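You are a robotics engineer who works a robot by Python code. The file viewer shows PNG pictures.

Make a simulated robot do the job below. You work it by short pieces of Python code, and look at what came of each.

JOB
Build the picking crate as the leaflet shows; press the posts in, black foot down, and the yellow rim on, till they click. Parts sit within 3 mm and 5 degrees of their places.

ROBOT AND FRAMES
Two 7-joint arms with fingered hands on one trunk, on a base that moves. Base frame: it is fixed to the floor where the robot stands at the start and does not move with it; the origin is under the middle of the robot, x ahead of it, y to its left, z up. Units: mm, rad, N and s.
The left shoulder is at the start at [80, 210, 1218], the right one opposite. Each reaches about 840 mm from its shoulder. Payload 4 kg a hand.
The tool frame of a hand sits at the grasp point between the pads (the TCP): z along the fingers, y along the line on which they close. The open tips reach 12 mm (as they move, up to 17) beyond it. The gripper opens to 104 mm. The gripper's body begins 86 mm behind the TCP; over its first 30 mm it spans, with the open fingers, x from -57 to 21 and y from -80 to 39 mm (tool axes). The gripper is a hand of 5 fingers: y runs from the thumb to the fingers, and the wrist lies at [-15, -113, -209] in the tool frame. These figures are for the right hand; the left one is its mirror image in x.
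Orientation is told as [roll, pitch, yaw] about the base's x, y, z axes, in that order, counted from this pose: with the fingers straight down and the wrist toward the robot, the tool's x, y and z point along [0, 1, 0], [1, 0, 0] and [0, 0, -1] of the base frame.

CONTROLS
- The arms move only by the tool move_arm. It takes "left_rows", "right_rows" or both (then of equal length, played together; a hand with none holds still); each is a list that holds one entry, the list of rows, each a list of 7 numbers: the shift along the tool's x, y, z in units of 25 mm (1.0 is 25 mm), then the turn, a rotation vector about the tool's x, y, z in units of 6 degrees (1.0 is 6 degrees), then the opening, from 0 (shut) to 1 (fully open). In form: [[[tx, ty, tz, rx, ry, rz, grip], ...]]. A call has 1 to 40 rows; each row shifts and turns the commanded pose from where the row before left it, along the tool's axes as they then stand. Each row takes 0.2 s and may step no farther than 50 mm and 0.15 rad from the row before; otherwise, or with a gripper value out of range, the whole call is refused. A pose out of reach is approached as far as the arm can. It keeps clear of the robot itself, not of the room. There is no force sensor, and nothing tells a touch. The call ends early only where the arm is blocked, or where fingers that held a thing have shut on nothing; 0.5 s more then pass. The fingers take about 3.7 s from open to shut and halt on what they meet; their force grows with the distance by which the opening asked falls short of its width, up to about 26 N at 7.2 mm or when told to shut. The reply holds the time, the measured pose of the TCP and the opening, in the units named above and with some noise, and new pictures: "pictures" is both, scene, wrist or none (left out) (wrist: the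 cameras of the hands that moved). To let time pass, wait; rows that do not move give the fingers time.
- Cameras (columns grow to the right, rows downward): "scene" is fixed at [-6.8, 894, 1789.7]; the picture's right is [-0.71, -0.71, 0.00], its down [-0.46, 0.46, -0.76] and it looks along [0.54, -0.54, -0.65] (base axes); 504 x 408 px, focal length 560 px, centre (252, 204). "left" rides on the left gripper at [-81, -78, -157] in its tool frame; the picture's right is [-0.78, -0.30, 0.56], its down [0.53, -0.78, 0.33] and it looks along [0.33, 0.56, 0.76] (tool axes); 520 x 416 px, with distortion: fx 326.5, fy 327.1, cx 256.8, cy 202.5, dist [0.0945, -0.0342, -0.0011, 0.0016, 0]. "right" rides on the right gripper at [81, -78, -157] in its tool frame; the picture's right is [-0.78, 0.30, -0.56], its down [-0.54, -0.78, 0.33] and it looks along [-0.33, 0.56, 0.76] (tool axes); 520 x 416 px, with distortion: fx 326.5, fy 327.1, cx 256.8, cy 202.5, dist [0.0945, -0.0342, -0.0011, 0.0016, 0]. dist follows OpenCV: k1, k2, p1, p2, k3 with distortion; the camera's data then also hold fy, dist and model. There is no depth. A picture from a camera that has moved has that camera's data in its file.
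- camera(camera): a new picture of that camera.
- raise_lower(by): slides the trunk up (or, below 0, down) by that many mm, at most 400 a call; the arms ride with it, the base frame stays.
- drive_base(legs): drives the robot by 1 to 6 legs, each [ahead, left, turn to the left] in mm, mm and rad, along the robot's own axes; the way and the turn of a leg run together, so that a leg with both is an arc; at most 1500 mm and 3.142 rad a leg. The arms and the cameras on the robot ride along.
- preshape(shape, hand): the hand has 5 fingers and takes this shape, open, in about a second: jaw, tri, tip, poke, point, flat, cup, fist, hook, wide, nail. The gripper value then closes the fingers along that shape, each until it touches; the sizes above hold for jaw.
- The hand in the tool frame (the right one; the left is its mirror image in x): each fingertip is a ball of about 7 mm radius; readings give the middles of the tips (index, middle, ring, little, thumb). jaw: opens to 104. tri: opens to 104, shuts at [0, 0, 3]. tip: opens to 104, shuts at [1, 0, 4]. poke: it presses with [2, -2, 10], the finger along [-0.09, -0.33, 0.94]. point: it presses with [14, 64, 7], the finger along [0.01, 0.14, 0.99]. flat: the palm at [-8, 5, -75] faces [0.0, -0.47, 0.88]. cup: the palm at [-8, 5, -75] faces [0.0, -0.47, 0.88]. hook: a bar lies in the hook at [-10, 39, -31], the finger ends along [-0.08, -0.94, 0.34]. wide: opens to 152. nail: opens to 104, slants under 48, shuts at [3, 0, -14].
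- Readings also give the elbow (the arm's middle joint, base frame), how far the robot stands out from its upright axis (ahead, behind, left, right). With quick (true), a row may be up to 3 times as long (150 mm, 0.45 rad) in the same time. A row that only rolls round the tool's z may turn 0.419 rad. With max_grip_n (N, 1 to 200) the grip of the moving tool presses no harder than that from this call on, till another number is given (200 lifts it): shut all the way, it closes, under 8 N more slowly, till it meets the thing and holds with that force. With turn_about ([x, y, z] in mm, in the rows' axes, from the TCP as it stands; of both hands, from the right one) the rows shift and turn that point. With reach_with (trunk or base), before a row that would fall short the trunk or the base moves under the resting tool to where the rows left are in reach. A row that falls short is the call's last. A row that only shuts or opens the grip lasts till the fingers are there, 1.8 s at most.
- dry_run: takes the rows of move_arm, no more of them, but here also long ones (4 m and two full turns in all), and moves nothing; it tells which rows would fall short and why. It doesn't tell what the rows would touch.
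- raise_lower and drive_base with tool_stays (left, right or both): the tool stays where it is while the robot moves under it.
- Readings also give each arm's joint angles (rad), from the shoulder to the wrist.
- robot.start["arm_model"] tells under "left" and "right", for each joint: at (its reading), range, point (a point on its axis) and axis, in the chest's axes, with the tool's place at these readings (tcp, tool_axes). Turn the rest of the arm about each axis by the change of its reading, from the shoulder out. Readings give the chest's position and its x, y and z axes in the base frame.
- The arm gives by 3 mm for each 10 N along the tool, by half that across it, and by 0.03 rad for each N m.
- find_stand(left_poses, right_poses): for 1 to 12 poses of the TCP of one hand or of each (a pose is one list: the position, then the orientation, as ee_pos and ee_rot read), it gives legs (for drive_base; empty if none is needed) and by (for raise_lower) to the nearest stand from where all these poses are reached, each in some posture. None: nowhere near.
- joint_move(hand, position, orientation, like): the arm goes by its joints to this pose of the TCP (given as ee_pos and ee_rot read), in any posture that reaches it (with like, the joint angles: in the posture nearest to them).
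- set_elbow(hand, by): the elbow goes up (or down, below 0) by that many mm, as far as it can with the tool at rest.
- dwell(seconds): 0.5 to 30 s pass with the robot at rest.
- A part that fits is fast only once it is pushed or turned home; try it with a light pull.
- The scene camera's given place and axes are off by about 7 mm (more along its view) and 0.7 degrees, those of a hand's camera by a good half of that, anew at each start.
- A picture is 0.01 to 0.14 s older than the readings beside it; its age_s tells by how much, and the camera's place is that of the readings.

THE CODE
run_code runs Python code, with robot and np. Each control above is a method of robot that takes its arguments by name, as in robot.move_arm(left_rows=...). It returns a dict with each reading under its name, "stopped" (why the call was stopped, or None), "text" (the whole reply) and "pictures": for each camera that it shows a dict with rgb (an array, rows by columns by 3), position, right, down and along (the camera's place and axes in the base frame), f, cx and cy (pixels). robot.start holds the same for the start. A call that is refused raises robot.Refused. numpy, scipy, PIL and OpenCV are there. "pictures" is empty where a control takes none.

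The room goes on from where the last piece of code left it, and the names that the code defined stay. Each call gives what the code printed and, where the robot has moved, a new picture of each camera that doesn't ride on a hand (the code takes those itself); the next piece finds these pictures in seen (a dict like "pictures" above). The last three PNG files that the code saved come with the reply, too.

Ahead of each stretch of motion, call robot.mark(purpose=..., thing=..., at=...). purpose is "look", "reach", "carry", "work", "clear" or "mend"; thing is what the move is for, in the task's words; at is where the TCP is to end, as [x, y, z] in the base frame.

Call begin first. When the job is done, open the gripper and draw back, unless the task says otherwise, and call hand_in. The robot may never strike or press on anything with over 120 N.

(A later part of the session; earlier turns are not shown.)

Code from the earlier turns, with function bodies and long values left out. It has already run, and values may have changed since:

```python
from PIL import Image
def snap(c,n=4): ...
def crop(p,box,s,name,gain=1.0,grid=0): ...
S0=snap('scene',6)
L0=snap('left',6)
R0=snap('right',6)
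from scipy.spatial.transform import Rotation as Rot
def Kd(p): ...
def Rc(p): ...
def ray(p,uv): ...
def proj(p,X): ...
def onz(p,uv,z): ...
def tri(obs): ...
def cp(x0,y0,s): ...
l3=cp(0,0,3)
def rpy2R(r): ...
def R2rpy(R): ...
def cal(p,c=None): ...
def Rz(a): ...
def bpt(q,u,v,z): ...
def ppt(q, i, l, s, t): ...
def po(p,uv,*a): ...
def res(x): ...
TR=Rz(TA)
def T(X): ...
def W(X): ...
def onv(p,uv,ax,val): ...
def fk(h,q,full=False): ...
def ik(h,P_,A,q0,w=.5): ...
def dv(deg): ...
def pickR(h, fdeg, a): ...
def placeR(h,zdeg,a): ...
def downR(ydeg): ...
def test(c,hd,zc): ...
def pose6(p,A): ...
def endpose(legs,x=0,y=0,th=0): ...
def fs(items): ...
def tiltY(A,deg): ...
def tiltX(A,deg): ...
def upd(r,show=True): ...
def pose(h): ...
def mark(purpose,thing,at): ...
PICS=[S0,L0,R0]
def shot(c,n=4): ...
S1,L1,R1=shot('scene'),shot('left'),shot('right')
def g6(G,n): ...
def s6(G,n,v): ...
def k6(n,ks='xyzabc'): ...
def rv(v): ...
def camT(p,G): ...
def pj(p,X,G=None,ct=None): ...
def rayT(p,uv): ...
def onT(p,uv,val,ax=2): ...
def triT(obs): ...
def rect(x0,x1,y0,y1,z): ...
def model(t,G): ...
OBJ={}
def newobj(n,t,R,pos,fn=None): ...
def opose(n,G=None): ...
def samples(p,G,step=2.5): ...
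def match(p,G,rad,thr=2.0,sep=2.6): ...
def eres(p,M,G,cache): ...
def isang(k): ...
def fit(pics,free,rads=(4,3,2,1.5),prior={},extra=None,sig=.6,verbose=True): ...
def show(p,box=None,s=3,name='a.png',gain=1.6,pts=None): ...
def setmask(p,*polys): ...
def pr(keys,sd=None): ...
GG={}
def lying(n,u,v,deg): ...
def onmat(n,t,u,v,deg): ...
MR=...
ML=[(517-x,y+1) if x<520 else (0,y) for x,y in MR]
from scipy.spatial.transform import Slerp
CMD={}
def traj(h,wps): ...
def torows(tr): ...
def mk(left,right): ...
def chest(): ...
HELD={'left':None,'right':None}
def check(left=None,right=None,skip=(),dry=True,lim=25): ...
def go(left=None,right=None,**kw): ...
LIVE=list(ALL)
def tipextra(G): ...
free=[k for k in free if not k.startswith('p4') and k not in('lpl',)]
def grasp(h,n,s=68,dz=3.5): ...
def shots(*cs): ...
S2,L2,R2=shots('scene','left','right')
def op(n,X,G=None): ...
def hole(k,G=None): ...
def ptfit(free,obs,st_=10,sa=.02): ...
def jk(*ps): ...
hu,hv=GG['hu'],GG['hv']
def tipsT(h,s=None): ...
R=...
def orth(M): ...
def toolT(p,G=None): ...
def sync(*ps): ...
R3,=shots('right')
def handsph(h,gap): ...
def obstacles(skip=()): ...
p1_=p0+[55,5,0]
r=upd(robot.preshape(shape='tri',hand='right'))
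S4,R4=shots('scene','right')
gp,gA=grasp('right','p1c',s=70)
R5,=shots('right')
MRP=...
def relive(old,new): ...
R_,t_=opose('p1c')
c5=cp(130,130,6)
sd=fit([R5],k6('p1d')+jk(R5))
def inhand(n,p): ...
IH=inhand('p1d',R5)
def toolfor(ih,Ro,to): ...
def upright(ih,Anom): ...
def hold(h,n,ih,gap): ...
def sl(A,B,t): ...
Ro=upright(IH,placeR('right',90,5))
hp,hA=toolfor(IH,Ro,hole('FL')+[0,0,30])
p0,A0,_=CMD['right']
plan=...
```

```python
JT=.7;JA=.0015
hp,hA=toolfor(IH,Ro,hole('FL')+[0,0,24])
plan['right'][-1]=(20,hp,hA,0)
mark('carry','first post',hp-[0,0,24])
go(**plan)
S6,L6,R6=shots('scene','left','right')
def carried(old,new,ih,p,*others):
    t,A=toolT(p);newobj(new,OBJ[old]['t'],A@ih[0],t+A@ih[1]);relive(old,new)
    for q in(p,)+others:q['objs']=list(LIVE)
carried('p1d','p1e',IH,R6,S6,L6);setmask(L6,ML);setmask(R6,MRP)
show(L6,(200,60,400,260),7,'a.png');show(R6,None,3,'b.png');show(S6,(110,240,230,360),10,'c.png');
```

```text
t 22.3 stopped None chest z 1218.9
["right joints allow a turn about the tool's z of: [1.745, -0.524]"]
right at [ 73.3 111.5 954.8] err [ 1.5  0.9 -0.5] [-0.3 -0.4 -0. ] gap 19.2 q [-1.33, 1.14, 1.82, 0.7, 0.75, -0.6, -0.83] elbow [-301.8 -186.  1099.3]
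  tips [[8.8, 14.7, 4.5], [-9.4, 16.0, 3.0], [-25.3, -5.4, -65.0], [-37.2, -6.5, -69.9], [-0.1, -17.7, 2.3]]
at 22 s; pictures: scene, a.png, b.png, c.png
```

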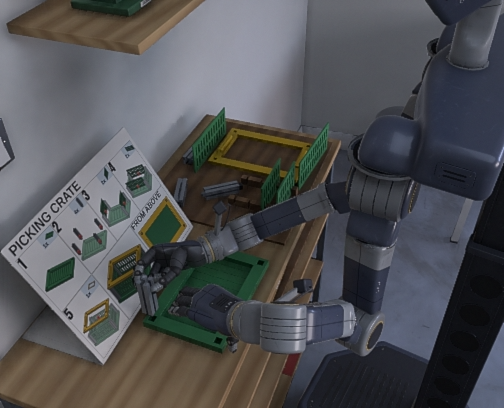

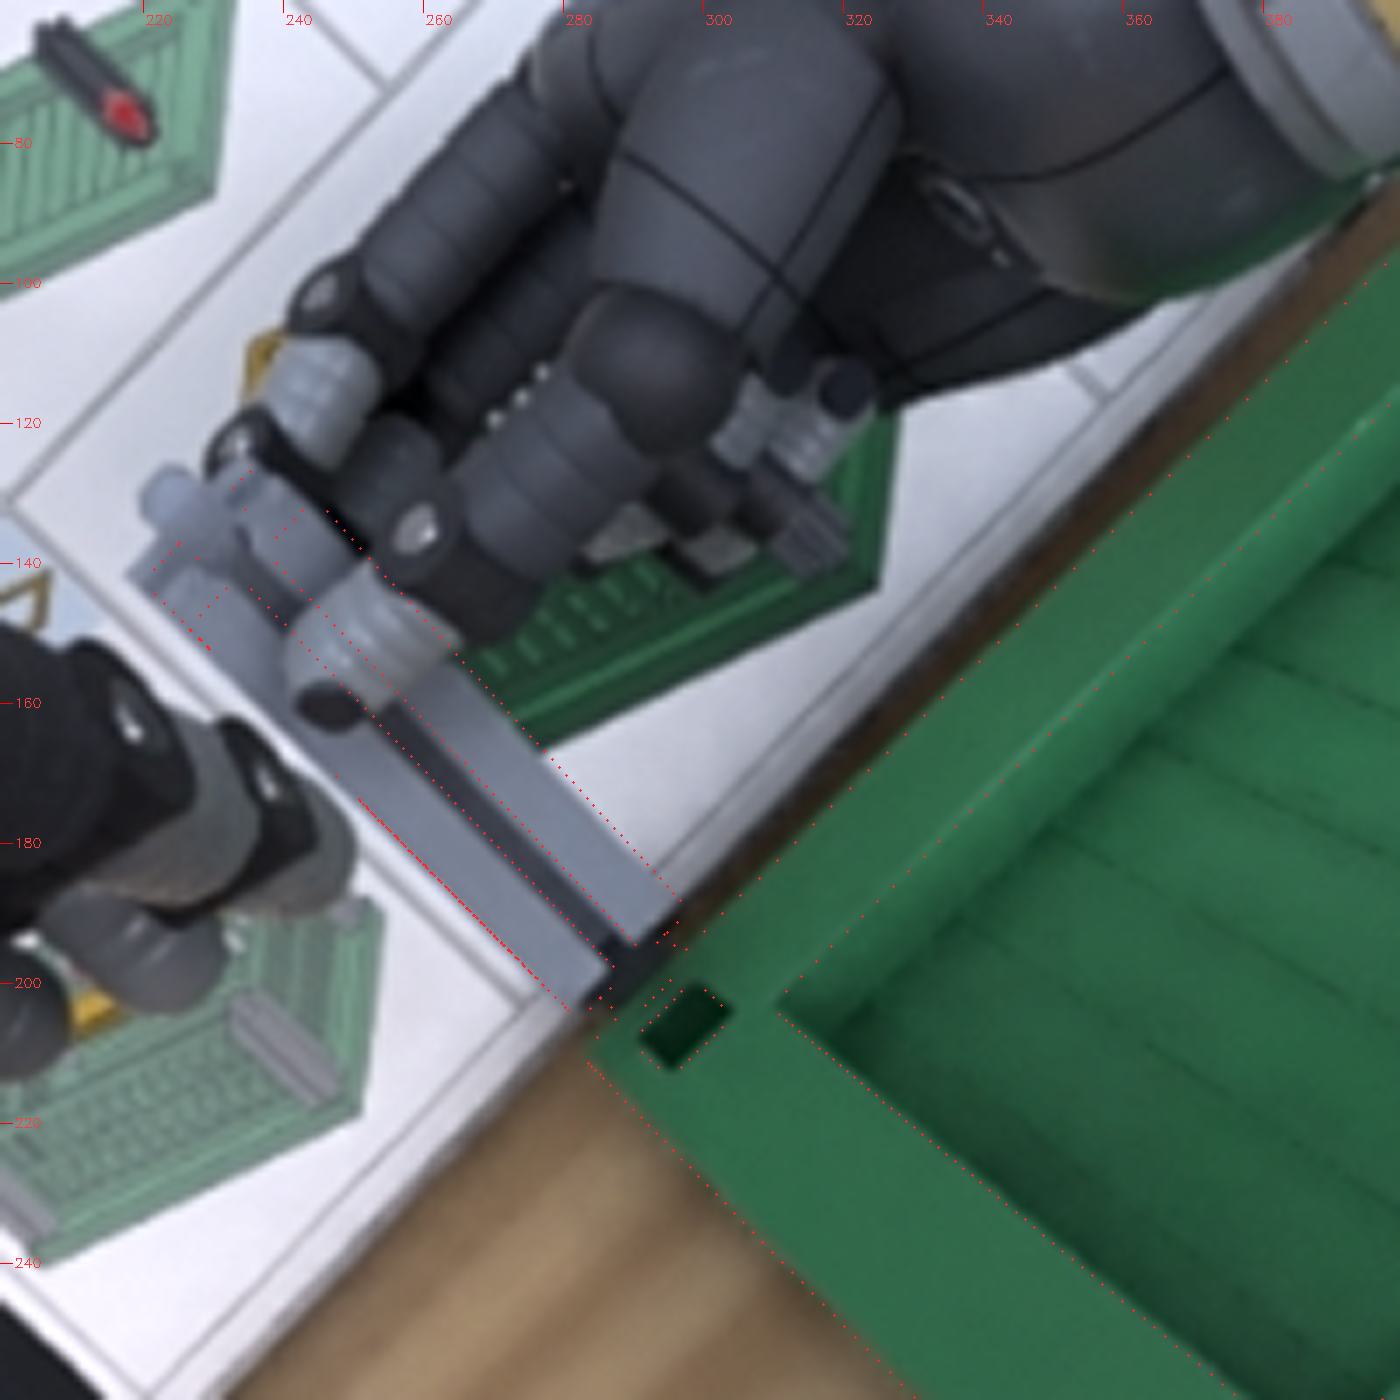

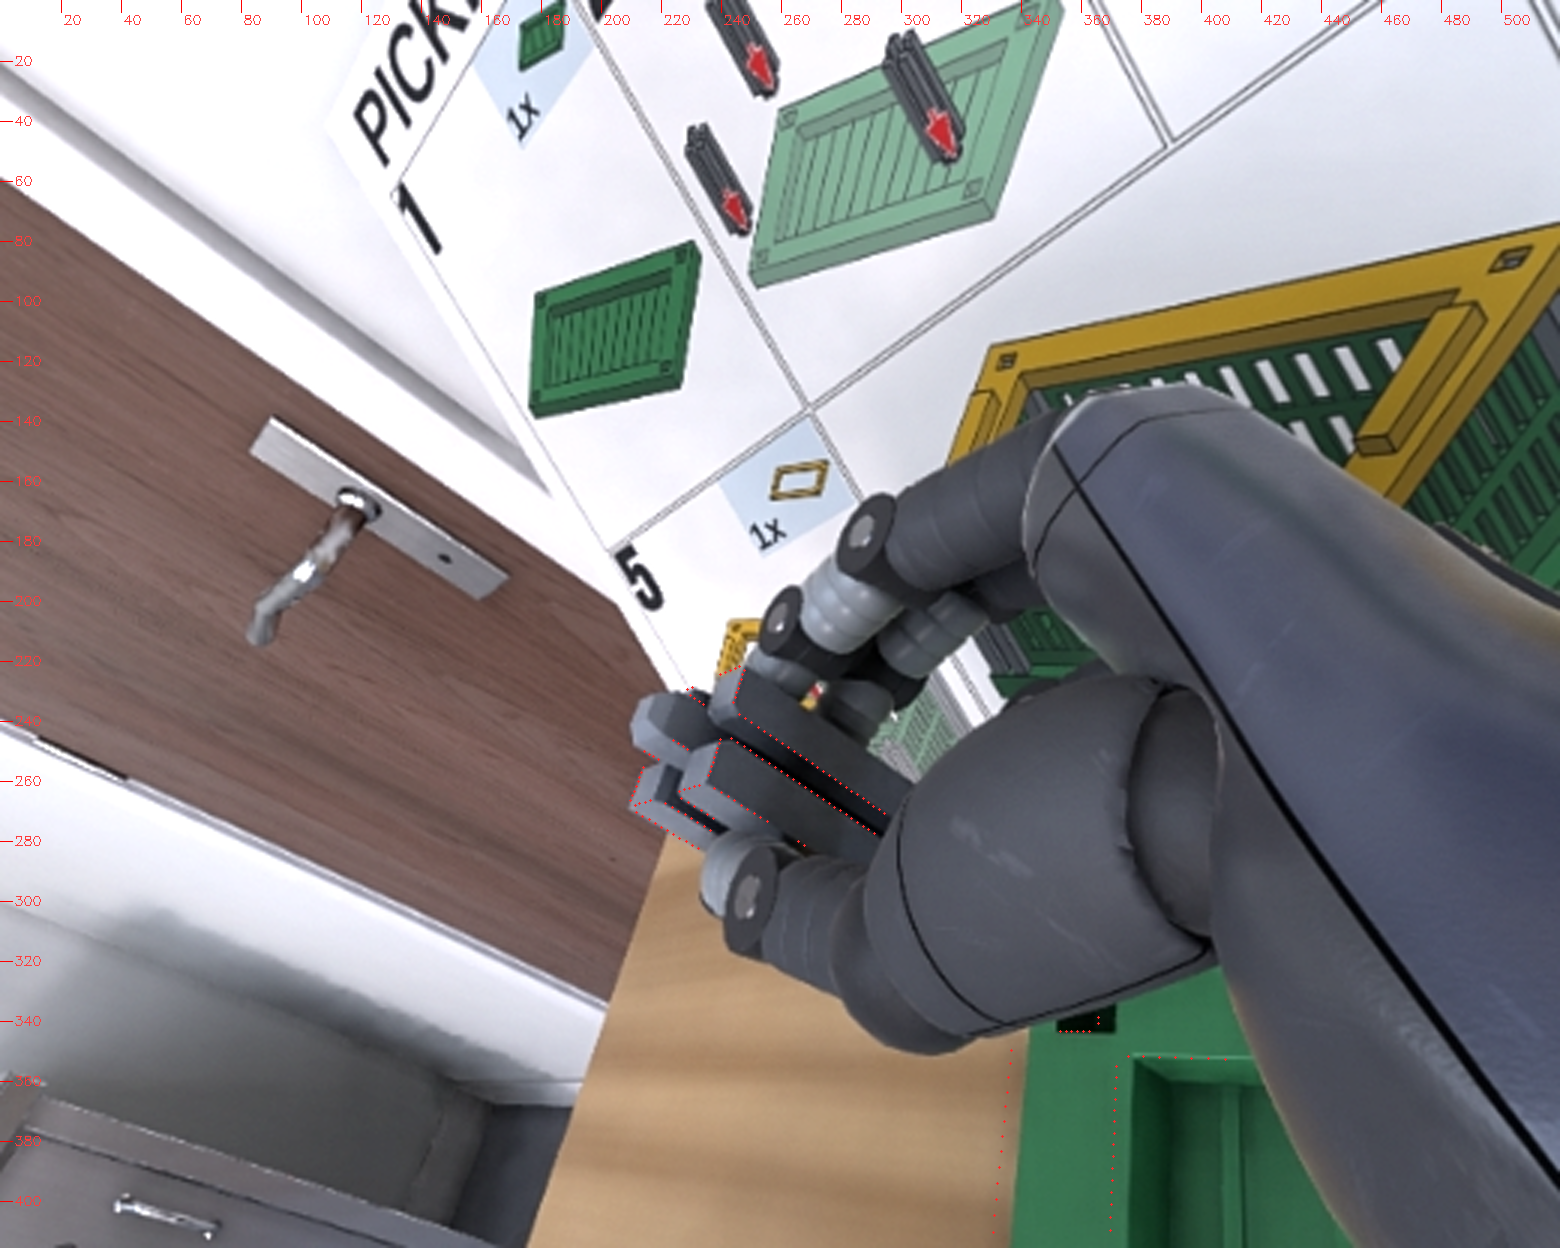

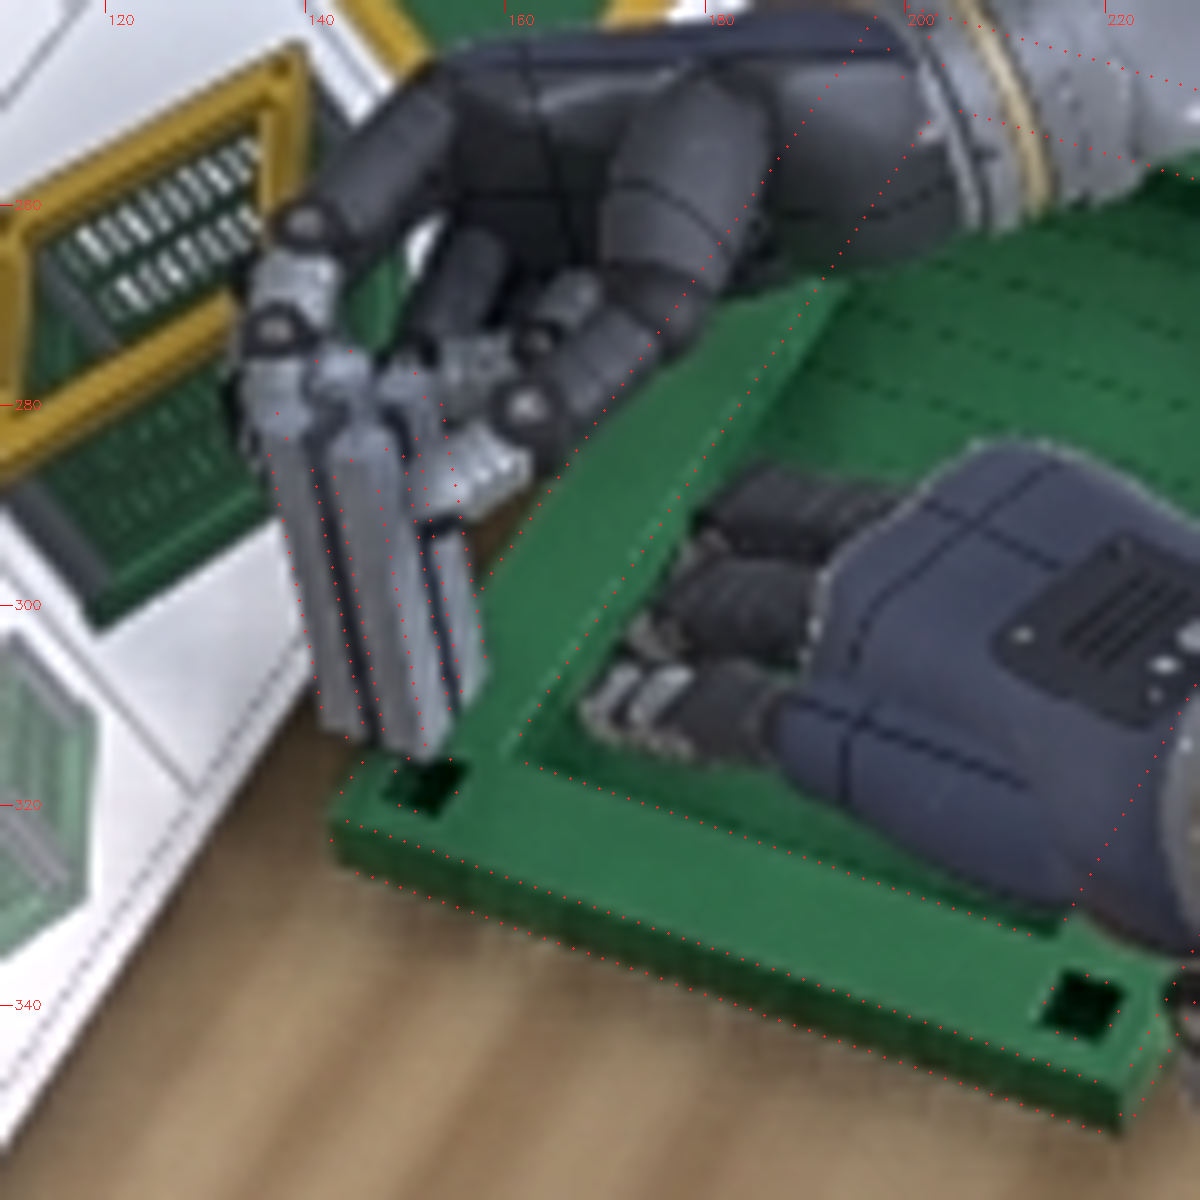

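```python
def robsph(s,cam):
    Rb,tb=TR.T@np.array(s['chest axes']).T,T(s['chest position']);out=[]
    for h in('left','right'):
        nm,S=handsph(h,s[h+'_finger_gap']);p,A=T(s[h+'_ee_pos']),TR.T@rpy2R(s[h+'_ee_rot'])
        k=[i for i,n in enumerate(nm) if not(h==cam and n in('cam','j7','wrist')) and not(s[h+'_shape']=='tri' and n=='finger' and abs(S[i,0])>20)]
        S=S[k];S[:,:3]=S[:,:3]@A.T+p;S[:,3]+=1;out.append(S)
        if h!=cam:
            pts=np.array(fk(h,s[h+'_joint angles'],1)[2])@Rb.T+tb
            out.append([(*(pts[3]+(pts[5]-pts[3])*s_),50) for s_ in np.linspace(.1,.9,9)]+[(*pts[3],60)]+[(*(pts[1]+(pts[3]-pts[1])*s_),55) for s_ in np.linspace(0,.9,8)])
    return np.vstack(out)
_samples=samples
def samples(p,G,step=2.5):
    S=_samples(p,G,step)
    if 'st' not in p: return S
    if '_sph' not in p:p['_sph']=robsph(p['st'],p['cam'])
    c=camT(p,G)[1];C=p['_sph']
    for s in S:
        R,t=opose(s['n'],G);E=model(OBJ[s['n']]['t'],G)[0]@R.T+t;X=E[s['ei'],0]+(E[s['ei'],1]-E[s['ei'],0])*s['ts'][:,None]
        d=c-X;tt=np.clip(((C[None,:,:3]-X[:,None])*d[:,None]).sum(2)/(d*d).sum(1)[:,None],0,1)
        ok=(np.linalg.norm(X[:,None]+tt[...,None]*d[:,None]-C[None,:,:3],axis=2)>C[None,:,3]).all(1)
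        for k in('ei','ts','uv','nr'): s[k]=s[k][ok]
    return S
for p in PICS:p['skip']=['p4']
ptfit(k6('j%d'%R6['id'],'xyz'),[(R6,'base',[hu-12.1,hv-12.1,0],l3(1133,1056))])
sd=fit([R6,L6,S6],k6('p1e')+jk(R6,L6),rads=(6,5,3,2));pr(k6('p1e')+jk(R6,L6),sd)
GP=[S0,L0,R0,L1,R1,L2,R2,R3,R4,R5,S6,L6,R6]
GF=[k for k in free if k[0]!='j']+k6('p1b')+k6('p1c','xyc')+k6('p1d')+k6('p1e')+['pcl']
sd=fit(GP,GF+jk(*GP),rads=(3,2,1.5));pr(GF+jk(L6,R6),sd)
def rel(n,k):
    Rb=opose('base')[0];R,t=opose(n);Rr=Rb.T@R
    yaw=(np.degrees(np.arctan2(Rr[1,0],Rr[0,0]))+45)%90-45
    print(n,'shoulder rel hole',np.round((t-hole(k))@Rb,2).tolist(),'tip',np.round((t-12*R[:,2]-hole(k))@Rb,2).tolist(),'lean(u,v)',np.round(np.degrees(Rr[:2,2]),2).tolist(),'yaw',round(yaw,2))
rel('p1e','FL')
show(L6,(200,100,340,240),10,'a.png');show(R6,(190,190,420,416),6,'b.png');show(S6,(110,240,230,360),10,'c.png');
```

```text
ptfit [-0.  0.]
j16.x -0.81, j16.y 2.27, j16.z 1.24
right 16 [('base', 20, 0.23), ('p1e', 91, 0.09)]
left 15 [('base', 314, 0.15), ('p1e', 104, 0.09)]
scene 14 [('base', 133, 0.07), ('p1e', 36, 0.14), ('p2', 12, 0.23), ('p3', 9, 0.13), ('rim', 115, 0.12), ('LP1', 20, 0.14), ('LP2', 26, 0.1), ('SP1', 12, 0.21), ('SP2', 1, 2.03)]
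p1e.x 71.35±0.31, p1e.y 112.86±0.17, p1e.z 885.75±0.23, p1e.a -0.36±0.13, p1e.b 0.12±0.22, p1e.c 0.01±0.35, j16.x -0.08±0.42, j16.y 1.58±0.36, j16.z 1.93±0.39, j16.a 0.17±0.07, j16.b -0.02±0.08, j16.c 0.02±0.08, j15.x 0.71±0.19, j15.y 0.19±0.29, j15.z -0.23±0.39, j15.a 0.08±0.05, j15.b 0.10±0.05, j15.c 0.01±0.04
scene 0 [('base', 269, 0.12), ('p1', 36, 0.15), ('p2', 12, 0.2), ('p3', 6, 0.14), ('rim', 160, 0.13), ('LP1', 20, 0.13), ('LP2', 23, 0.08), ('SP1', 8, 0.19)]
left 1 [('base', 432, 0.17), ('p1', 86, 0.13), ('p2', 11, 0.13), ('p3', 28, 0.14), ('SP1', 13, 0.08), ('SP2', 25, 0.08)]
right 2 [('p1', 58, 0.05), ('p2', 56, 0.09), ('p3', 1, 0.17), ('rim', 198, 0.13), ('LP1', 19, 0.09), ('LP2', 36, 0.05), ('SP1', 8, 0.11), ('SP2', 48, 0.08)]
left 4 [('base', 178, 0.13), ('p3', 4, 0.15)]
right 5 [('p1', 179, 0.08), ('p2', 82, 0.07), ('p3', 117, 0.1), ('rim', 281, 0.08), ('LP1', 57, 0.08), ('SP1', 53, 0.08), ('SP2', 86, 0.16)]
left 7 [('base', 355, 0.18)]
right 8 [('base', 322, 0.09), ('p1', 127, 0.05), ('p2', 59, 0.1), ('p3', 59, 0.08), ('SP1', 75, 0.06), ('SP2', 53, 0.04)]
right 9 [('base', 237, 0.08), ('p1b', 334, 0.05), ('p2', 34, 0.11), ('p3', 58, 0.1), ('SP1', 97, 0.08), ('SP2', 76, 0.06)]
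right 12 [('base', 258, 0.1), ('p1c', 390, 0.06), ('p2', 35, 0.08), ('p3', 23, 0.06), ('SP1', 11, 0.05)]
right 13 [('base', 275, 0.1), ('p1d', 93, 0.06), ('p2', 30, 0.18), ('p3', 16, 0.13), ('SP1', 53, 0.11), ('SP2', 43, 0.06)]
scene 14 [('base', 135, 0.1), ('p1e', 36, 0.13), ('p2', 12, 0.24), ('p3', 8, 0.2), ('rim', 159, 0.13), ('LP1', 20, 0.14), ('LP2', 25, 0.1), ('SP1', 10, 0.17)]
left 15 [('base', 313, 0.13), ('p1e', 118, 0.09)]
right 16 [('base', 20, 0.22), ('p1e', 90, 0.06)]
scene.x 4.12±1.94, scene.y -5.72±1.65, scene.z 8.60±2.09, scene.a -0.16±0.06, scene.b -0.19±0.08, scene.c 0.46±0.08, left.x 0.92±0.76, left.y 0.46±0.80, left.z 5.24±0.80, left.a 0.10±0.08, left.b 0.28±0.08, left.c -0.54±0.07, right.x -3.29±0.45, right.y 1.87±0.46, right.z 6.61±0.68, right.a -0.27±0.06, right.b -0.21±0.05, right.c -0.12±0.07, base.x -4.17±0.51, base.y -1.55±0.53, base.z 858.09±0.77, base.c -0.05±0.08, p1.x 59.86±0.54, p1.y -242.30±0.45, p1.c -0.11±0.11, p2.x 111.44±0.61, p2.y -320.52±0.51, p2.c -139.35±0.15, p3.x 207.50±0.69, p3.y -272.31±0.61, p3.c 110.12±0.20, rim.x 75.55±0.77, rim.y -521.74±0.74, rim.c 91.30±0.10, LP1.x 220.51±0.86, LP1.y -484.02±1.03, LP1.c 1.36±0.18, LP2.x -78.09±0.70, LP2.y -504.11±2.61, LP2.c -3.62±0.22, SP1.x -18.24±0.53, SP1.y -341.84±0.51, SP1.c 1.31±0.10, SP2.x -58.20±0.52, SP2.y -342.75±0.51, SP2.c 1.30±0.10, pw 12.04±0.02, pL 91.25±0.20, pg 2.48±0.02, pf 7.03±0.11, pfl 11.87±0.25, pc 4.57±0.07, hu 74.83±0.13, hv 114.90±0.20, bm 14.90±0.06, bmi 12.04±0.06, bh 7.27±0.05, bd 17.25±0.07, rm 15.25±0.15, rmi 11.71±0.13, rh 5.15±0.30, rd 10.97±0.21, spl 68.29±0.22, ph 89.95±0.22, pd 2.03±0.01, zm 849.25±0.78, p1b.x 35.83±0.54, p1b.y -244.01±0.52, p1b.z 863.72±0.85, p1b.a -5.87±0.20, p1b.b 0.55±0.37, p1b.c -5.27±0.33, p1c.x 46.52±0.51, p1c.y -230.31±0.45, p1c.c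 -13.38±0.09, p1d.x 91.11±0.78, p1d.y -241.63±0.88, p1d.z 861.50±1.54, p1d.a -2.09±0.37, p1d.b 0.65±0.54, p1d.c 1.27±0.40, p1e.x 71.51±0.64, p1e.y 113.46±0.70, p1e.z 884.31±0.75, p1e.a -0.37±0.13, p1e.b 0.07±0.23, p1e.c 0.13±0.34, pcl 8.00±15.00, j15.x 0.28±0.43, j15.y 0.23±0.46, j15.z -0.17±0.50, j15.a 0.06±0.06, j15.b 0.07±0.06, j15.c 0.01±0.06, j16.x 0.02±0.60, j16.y 0.32±0.61, j16.z 0.31±0.61, j16.a 0.05±0.08, j16.b 0.00±0.08, j16.c -0.00±0.08
p1e shoulder rel hole [0.74, 0.17, 26.22] tip [0.81, 0.05, 14.22] lean(u,v) [-0.32, 0.56] yaw 0.01
at 22 s; pictures: a.png, b.png, c.png
```

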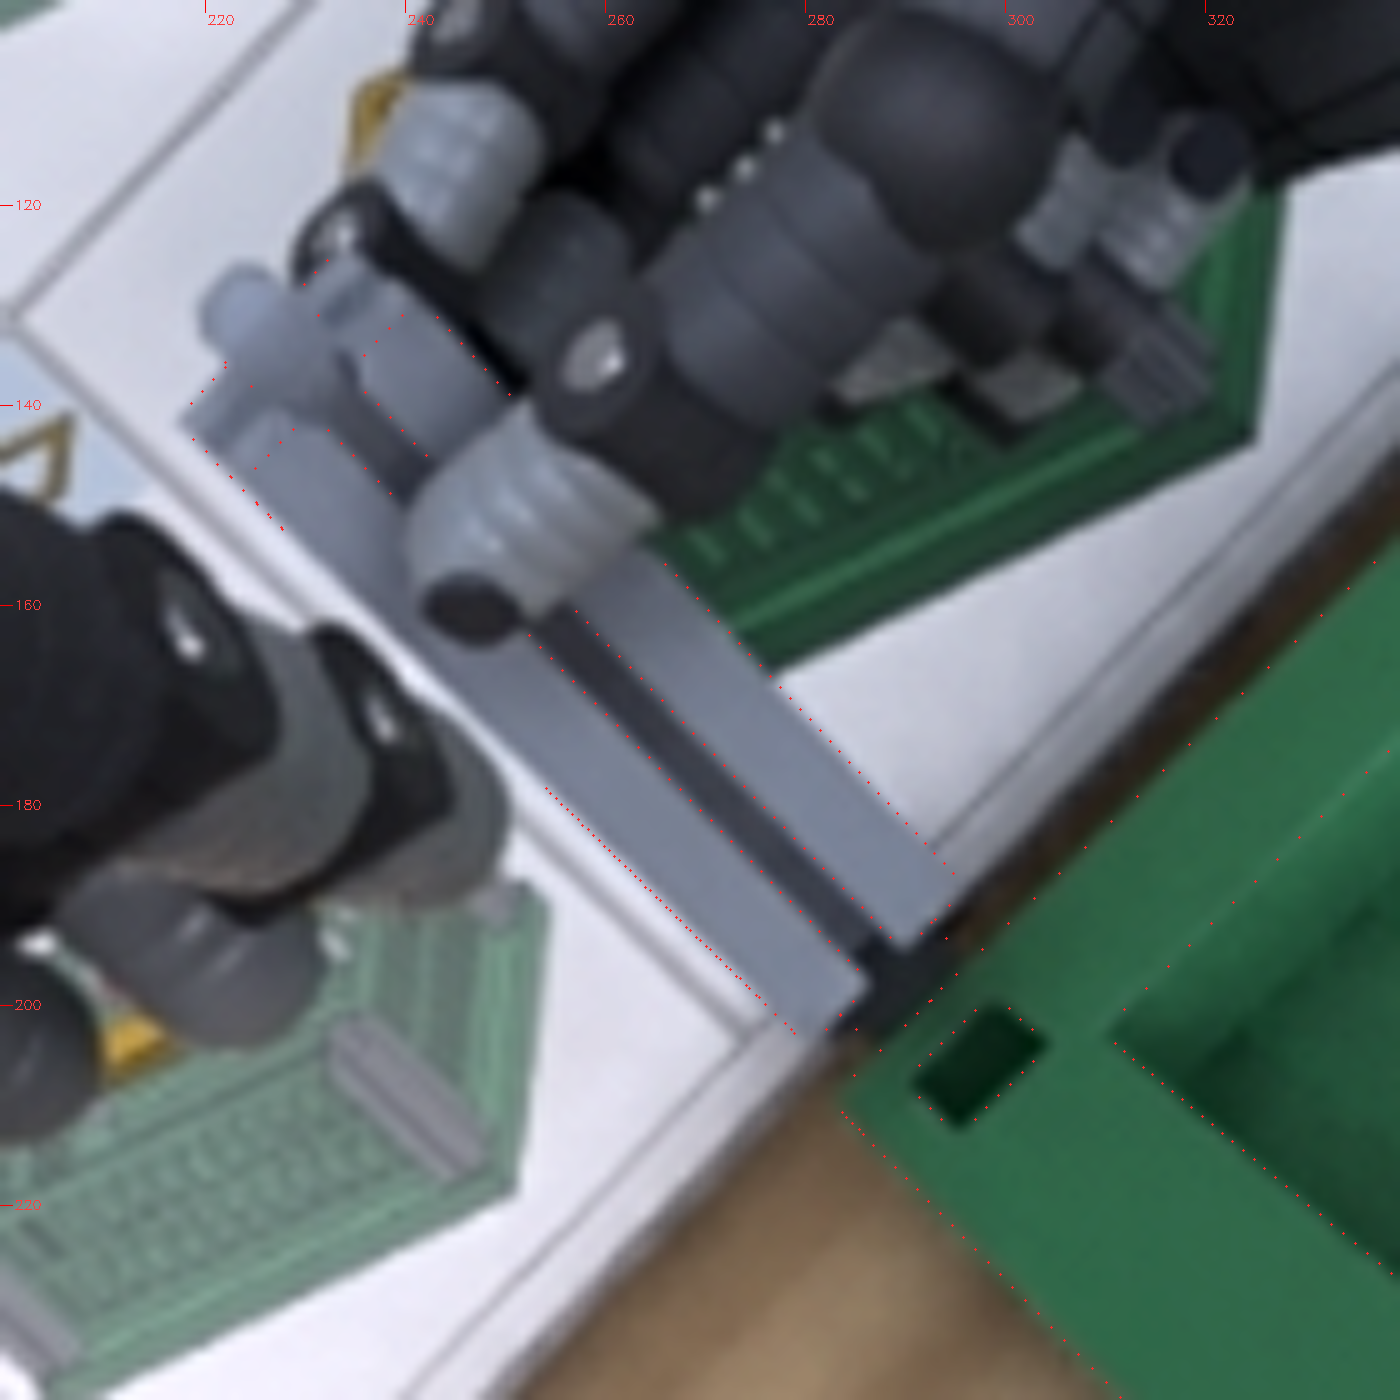

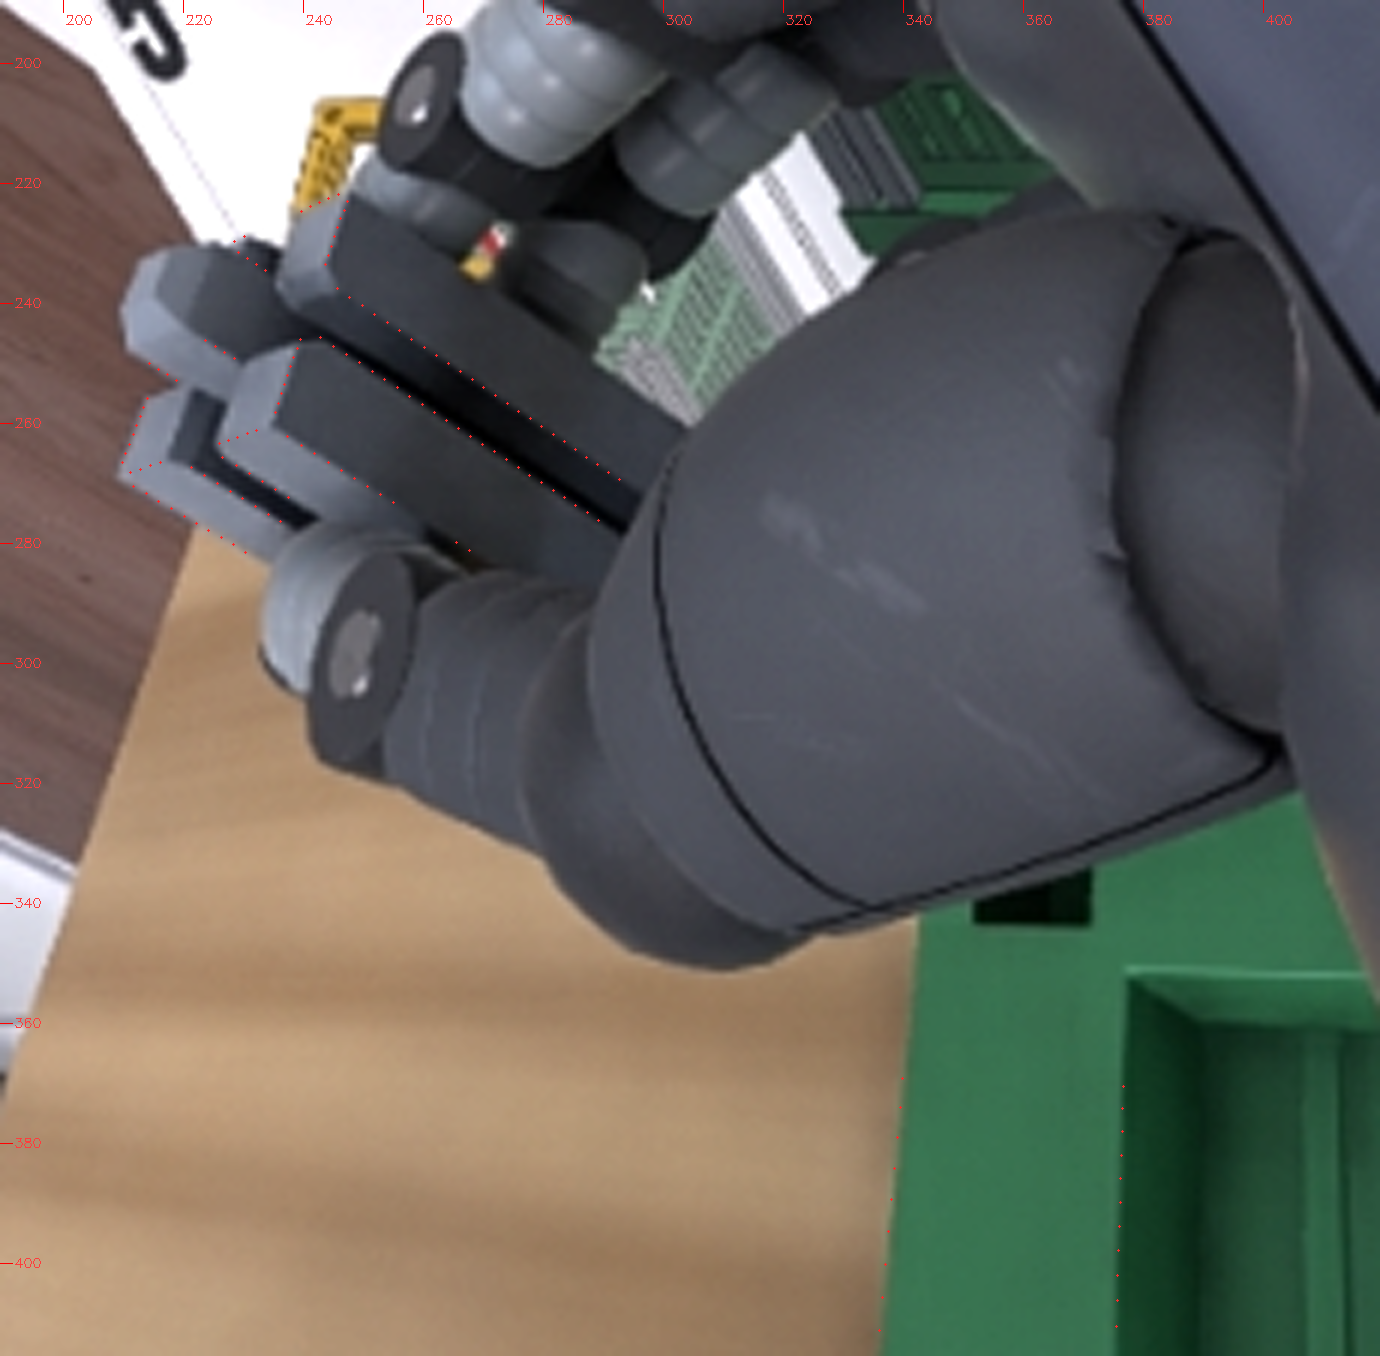

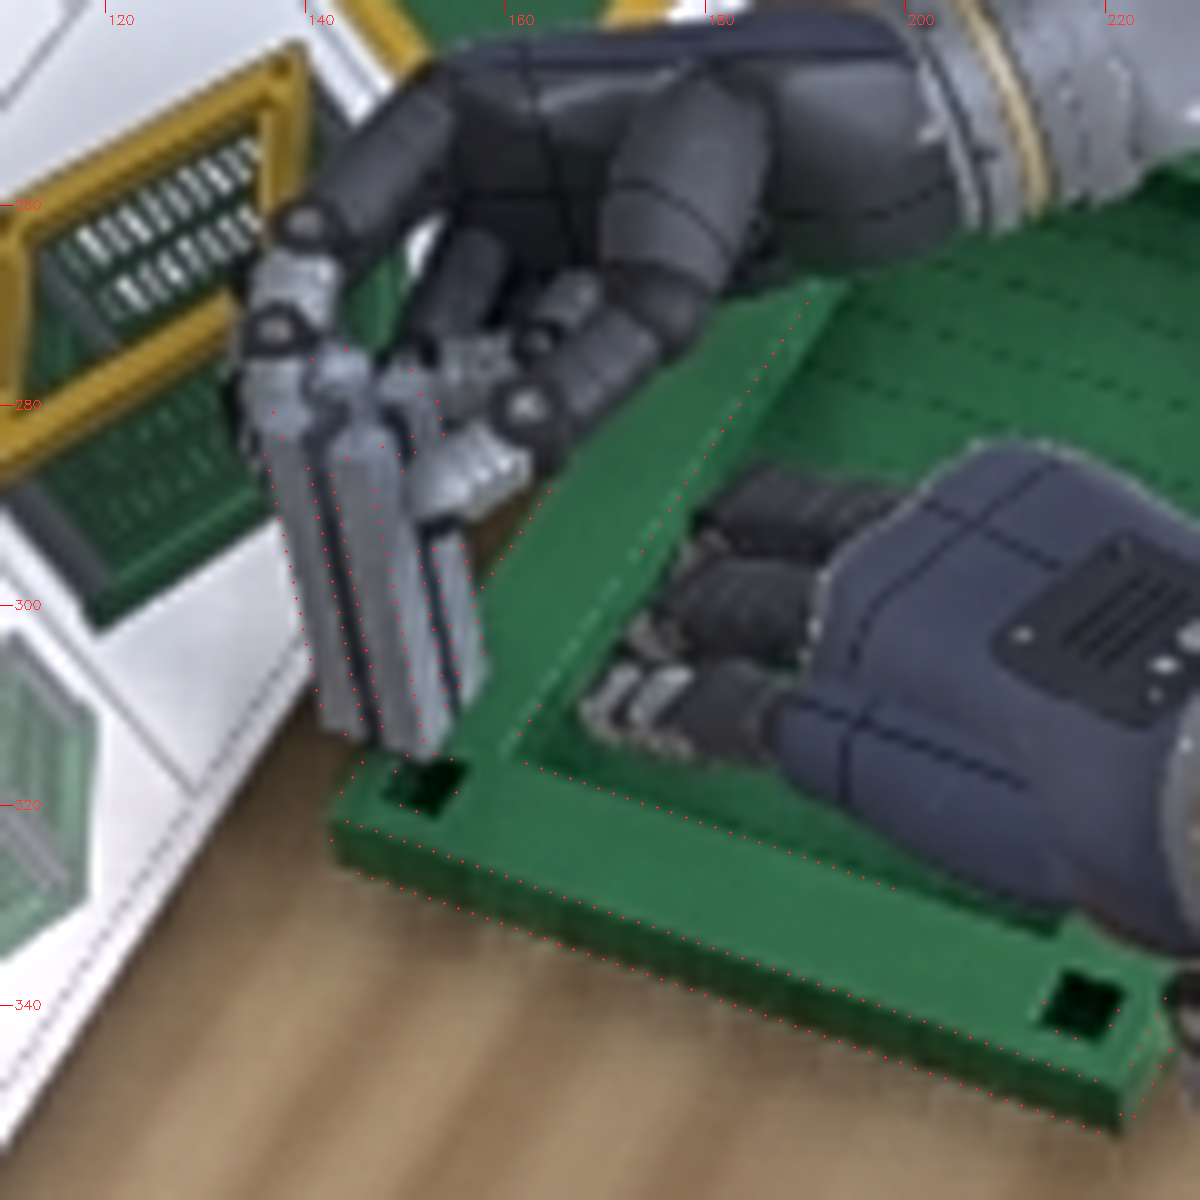

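```python
IH=inhand('p1e',R6);sync(R6);Ro=upright(IH,placeR('right',90,5));hold('right','p1e',IH,19)
def at(k,dz): return toolfor(IH,Ro,hole(k)+[0,0,dz])
plan=dict(right=[(2,*at('FL',16),0),(4,*at('FL',10),0),(7,*at('FL',-1),0)])
check(**plan,skip=['p1e'],dry=False)
mark('work','first post',at('FL',0)[0])
go(**plan)
def postlook(old,new,k,h='right',base=False,rads=(5,3,2,1.5)):
    global S,L,R
    S,L,R=shots('scene','left','right');own=R if h=='right' else L
    carried(old,new,IH,own,S,L,R)
    for q in(S,L,R):q['skip']=['p4']
    setmask(L,MASK['left']);setmask(R,MASK['right'])
    sd=fit([R,L,S],k6(new)+jk(R,L),rads=rads);pr(k6(new)+jk(R,L),sd);rel(new,k);inhand(new,own)
def around(p,X,r):
    c=pj(p,X)[0];H,Wd=p['rgb'].shape[:2];x0=int(np.clip(c[0]-r,0,Wd-2*r));y0=int(np.clip(c[1]-r,0,H-2*r));return (x0,y0,x0+2*r,y0+2*r)
def tri3(X,rl=70,rr=100,rs=50,ps=None):
    ims=[show(p,around(p,X,r),400/r,'a.png') for p,r in zip(ps or(L,S,R),(rl,rs,rr))]
    Image.fromarray(np.hstack([i[:799,:799] for i in ims[:2]])).save('a.png');Image.fromarray(ims[2]).save('b.png')
MASK={'left':ML,'right':MRP}
postlook('p1e','p1f','FL');tri3(hole('FL')+[0,0,45])
```

```text
inhand origin [-70.4  -0.5   9.7] at70 [-0.6 -1.8  4. ] axes [[-23.0, -999.0, -39.0], [-80.0, 41.0, -996.0], [996.0, -20.0, -81.0]]
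sync right [ 0.9 -0.4 -0.1] [-0.1 -0.4 -0.2]
right ikerr 0.0 reach 566 q [-1.3  1.1  1.8  0.6  0.9 -0.6 -0.9] elbow [-290.4 -199.6 1079.2] {'base*': (-15.0, 'held', 7), 'table*': (-1.4, 'held', 7), 'leaflet': (17.8, 'finger', 7), 'base': (12.2, 'wrist', 7)}
arms (69, 'arm', 'arm', 0)
t 24.8 stopped None chest z 1219.0
["right joints allow a turn about the tool's z of: [1.571, -0.349]"]
right at [ 73.4 109.3 929.4] err [ 1.  -0.   1.4] [0.2 0.1 0. ] gap 20.5 q [-1.27, 1.09, 1.83, 0.58, 0.86, -0.6, -0.95] elbow [-291.1 -195.1 1087.6]
  tips [[8.6, 15.5, 2.7], [-9.4, 16.0, 3.0], [-25.3, -5.4, -65.0], [-37.7, -4.4, -69.6], [1.2, -18.1, 3.3]]
right 19 [('base', 17, 0.32), ('p1f', 92, 0.08)]
left 18 [('base', 241, 0.16), ('p1f', 94, 0.09)]
scene 17 [('base', 116, 0.1), ('p1f', 32, 0.16), ('p2', 12, 0.22), ('p3', 8, 0.21), ('rim', 153, 0.13), ('LP1', 20, 0.11), ('LP2', 27, 0.11), ('SP1', 13, 0.14), ('SP2', 2, 0.36)]
p1f.x 71.20±0.32, p1f.y 113.45±0.19, p1f.z 858.50±0.23, p1f.a 0.06±0.15, p1f.b 0.44±0.22, p1f.c -0.95±0.38, j19.x -0.01±0.44, j19.y -0.36±0.38, j19.z 0.56±0.41, j19.a 0.03±0.08, j19.b -0.01±0.08, j19.c -0.01±0.08, j18.x 0.79±0.23, j18.y 0.30±0.34, j18.z -0.60±0.46, j18.a 0.03±0.07, j18.b 0.10±0.06, j18.c 0.01±0.05
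p1f shoulder rel hole [0.44, 0.16, 0.41] tip [0.34, 0.23, -11.59] lean(u,v) [0.47, -0.35] yaw -0.9
inhand origin [-69.9  -1.3   8.9] at70 [-0.1 -2.1  3.2] axes [[-14.0, -1000.0, -23.0], [-81.0, 25.0, -996.0], [997.0, -12.0, -82.0]]
at 25 s; pictures: scene, a.png, b.png
```

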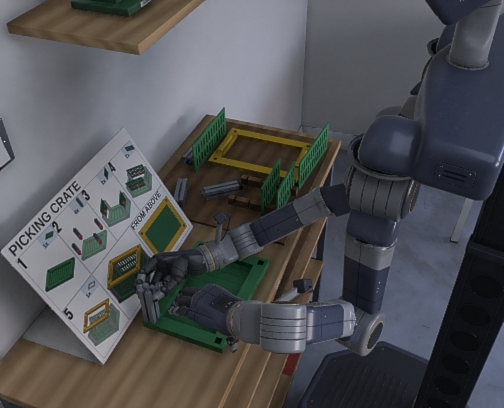

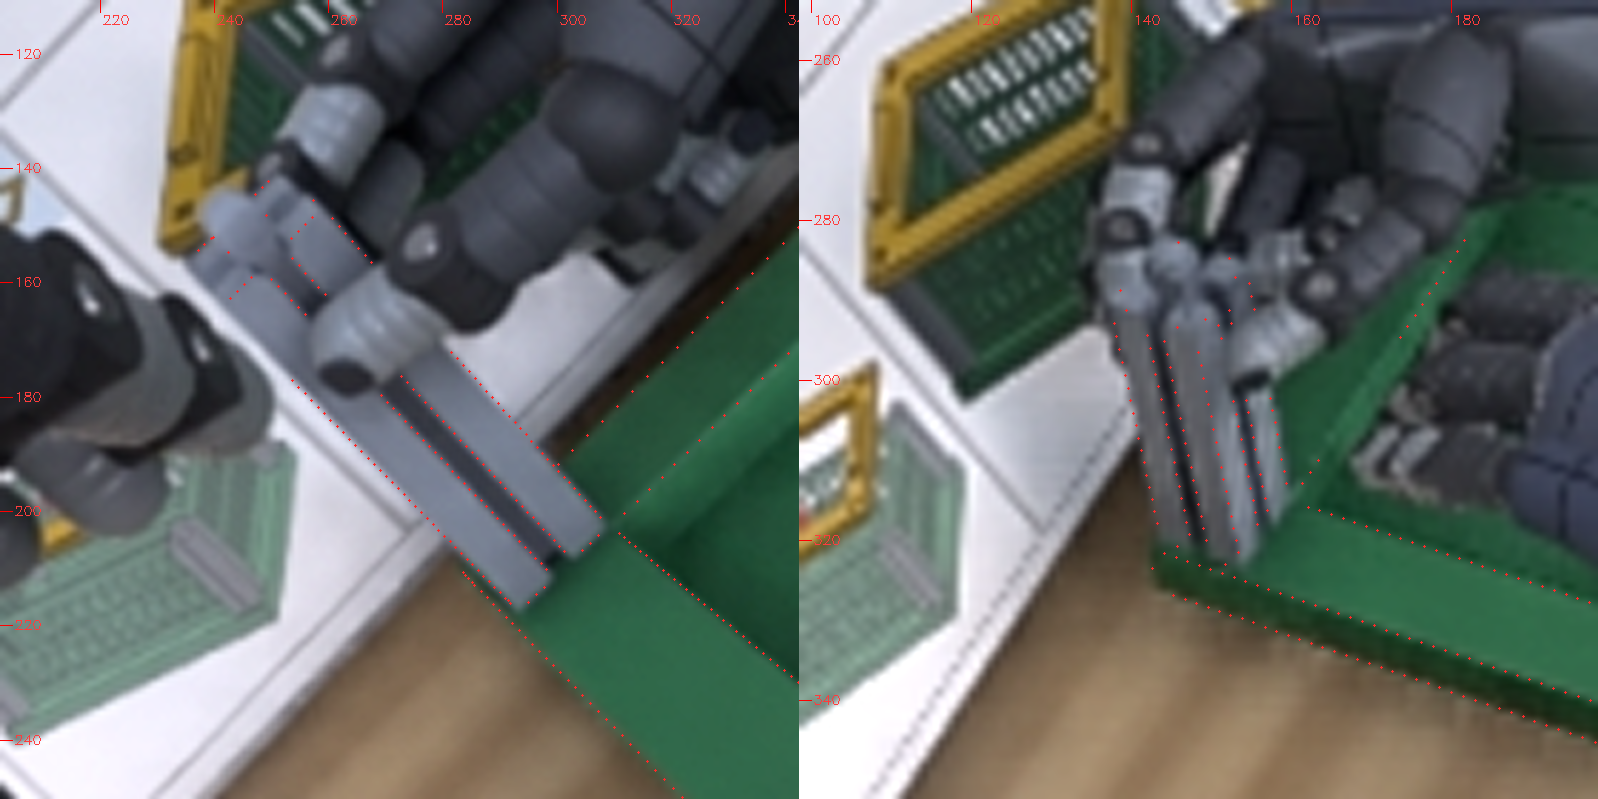

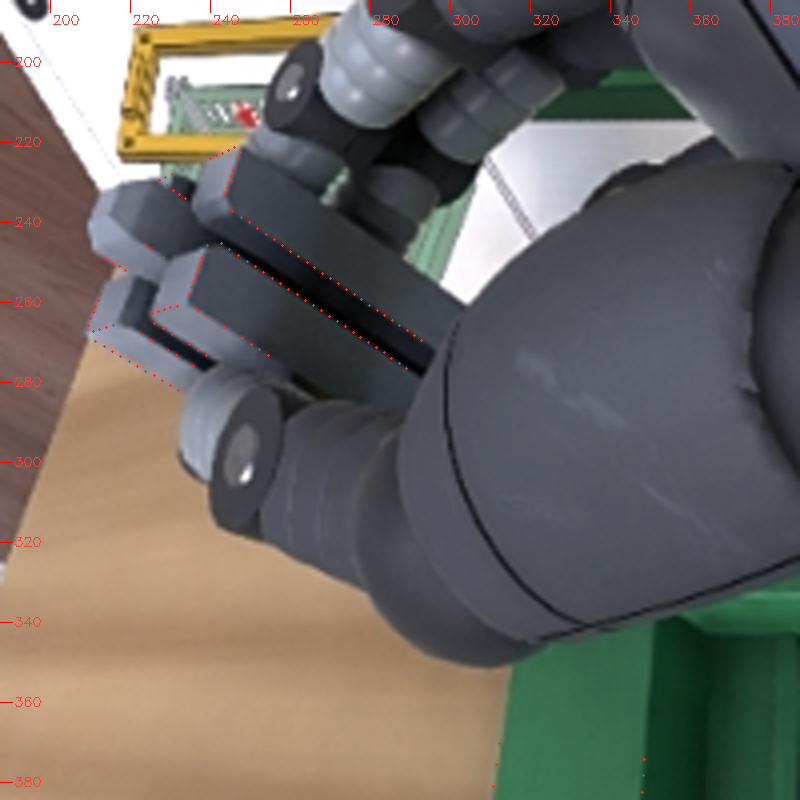

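```python
p0,A0,_=CMD['right'];PZ=p0+[0,0,1]
go(right=[(1,p0,A0,0),(4,PZ-[0,0,7],A0,0)],max_grip_n=22)
IH=inhand('p1f',R)
postlook('p1f','p1g','FL',rads=(7,5,3,2,1.5));tri3(hole('FL')+[0,0,45])
```

```text
t 25.7 stopped None chest z 1218.6
["right joints allow a turn about the tool's z of: [1.571, -0.349]"]
right at [ 71.8 111.2 927.6] err [-0.6  1.9  5.6] [ 0.4 -0.1  0. ] gap 17.6 q [-1.26, 1.09, 1.83, 0.55, 0.88, -0.61, -0.97] elbow [-288.7 -198.2 1085.2]
  tips [[7.6, 15.5, 4.4], [-7.9, 16.2, 2.7], [-25.3, -5.4, -65.0], [-37.7, -4.4, -69.6], [1.1, -16.2, 2.7]]
inhand origin [-69.9  -1.3   8.9] at70 [-0.1 -2.1  3.2] axes [[-14.0, -1000.0, -23.0], [-81.0, 25.0, -996.0], [997.0, -12.0, -82.0]]
right 22 [('base', 16, 0.18), ('p1g', 101, 0.08)]
left 21 [('base', 242, 0.17), ('p1g', 145, 0.08)]
scene 20 [('base', 114, 0.1), ('p1g', 33, 0.11), ('p2', 12, 0.16), ('p3', 8, 0.21), ('rim', 153, 0.13), ('LP1', 20, 0.12), ('LP2', 27, 0.11), ('SP1', 14, 0.17), ('SP2', 3, 0.1)]
p1g.x 71.46±0.35, p1g.y 113.19±0.16, p1g.z 857.82±0.25, p1g.a -0.62±0.14, p1g.b -0.48±0.23, p1g.c 1.06±0.28, j22.x -0.07±0.44, j22.y -0.30±0.38, j22.z 0.12±0.42, j22.a 0.02±0.08, j22.b 0.01±0.08, j22.c -0.01±0.08, j21.x 0.23±0.23, j21.y 0.60±0.34, j21.z -0.69±0.47, j21.a 0.02±0.07, j21.b 0.14±0.06, j21.c 0.06±0.05
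p1g shoulder rel hole [0.7, -0.11, -0.27] tip [0.71, -0.1, -12.27] lean(u,v) [-0.07, -0.05] yaw 0.17
inhand origin [-69.3  -0.3   8.2] at70 [ 0.6 -1.7  3.3] axes [[-24.0, -999.0, -41.0], [-70.0, 43.0, -997.0], [997.0, -21.0, -71.0]]
at 26 s; pictures: scene, a.png, b.png
```

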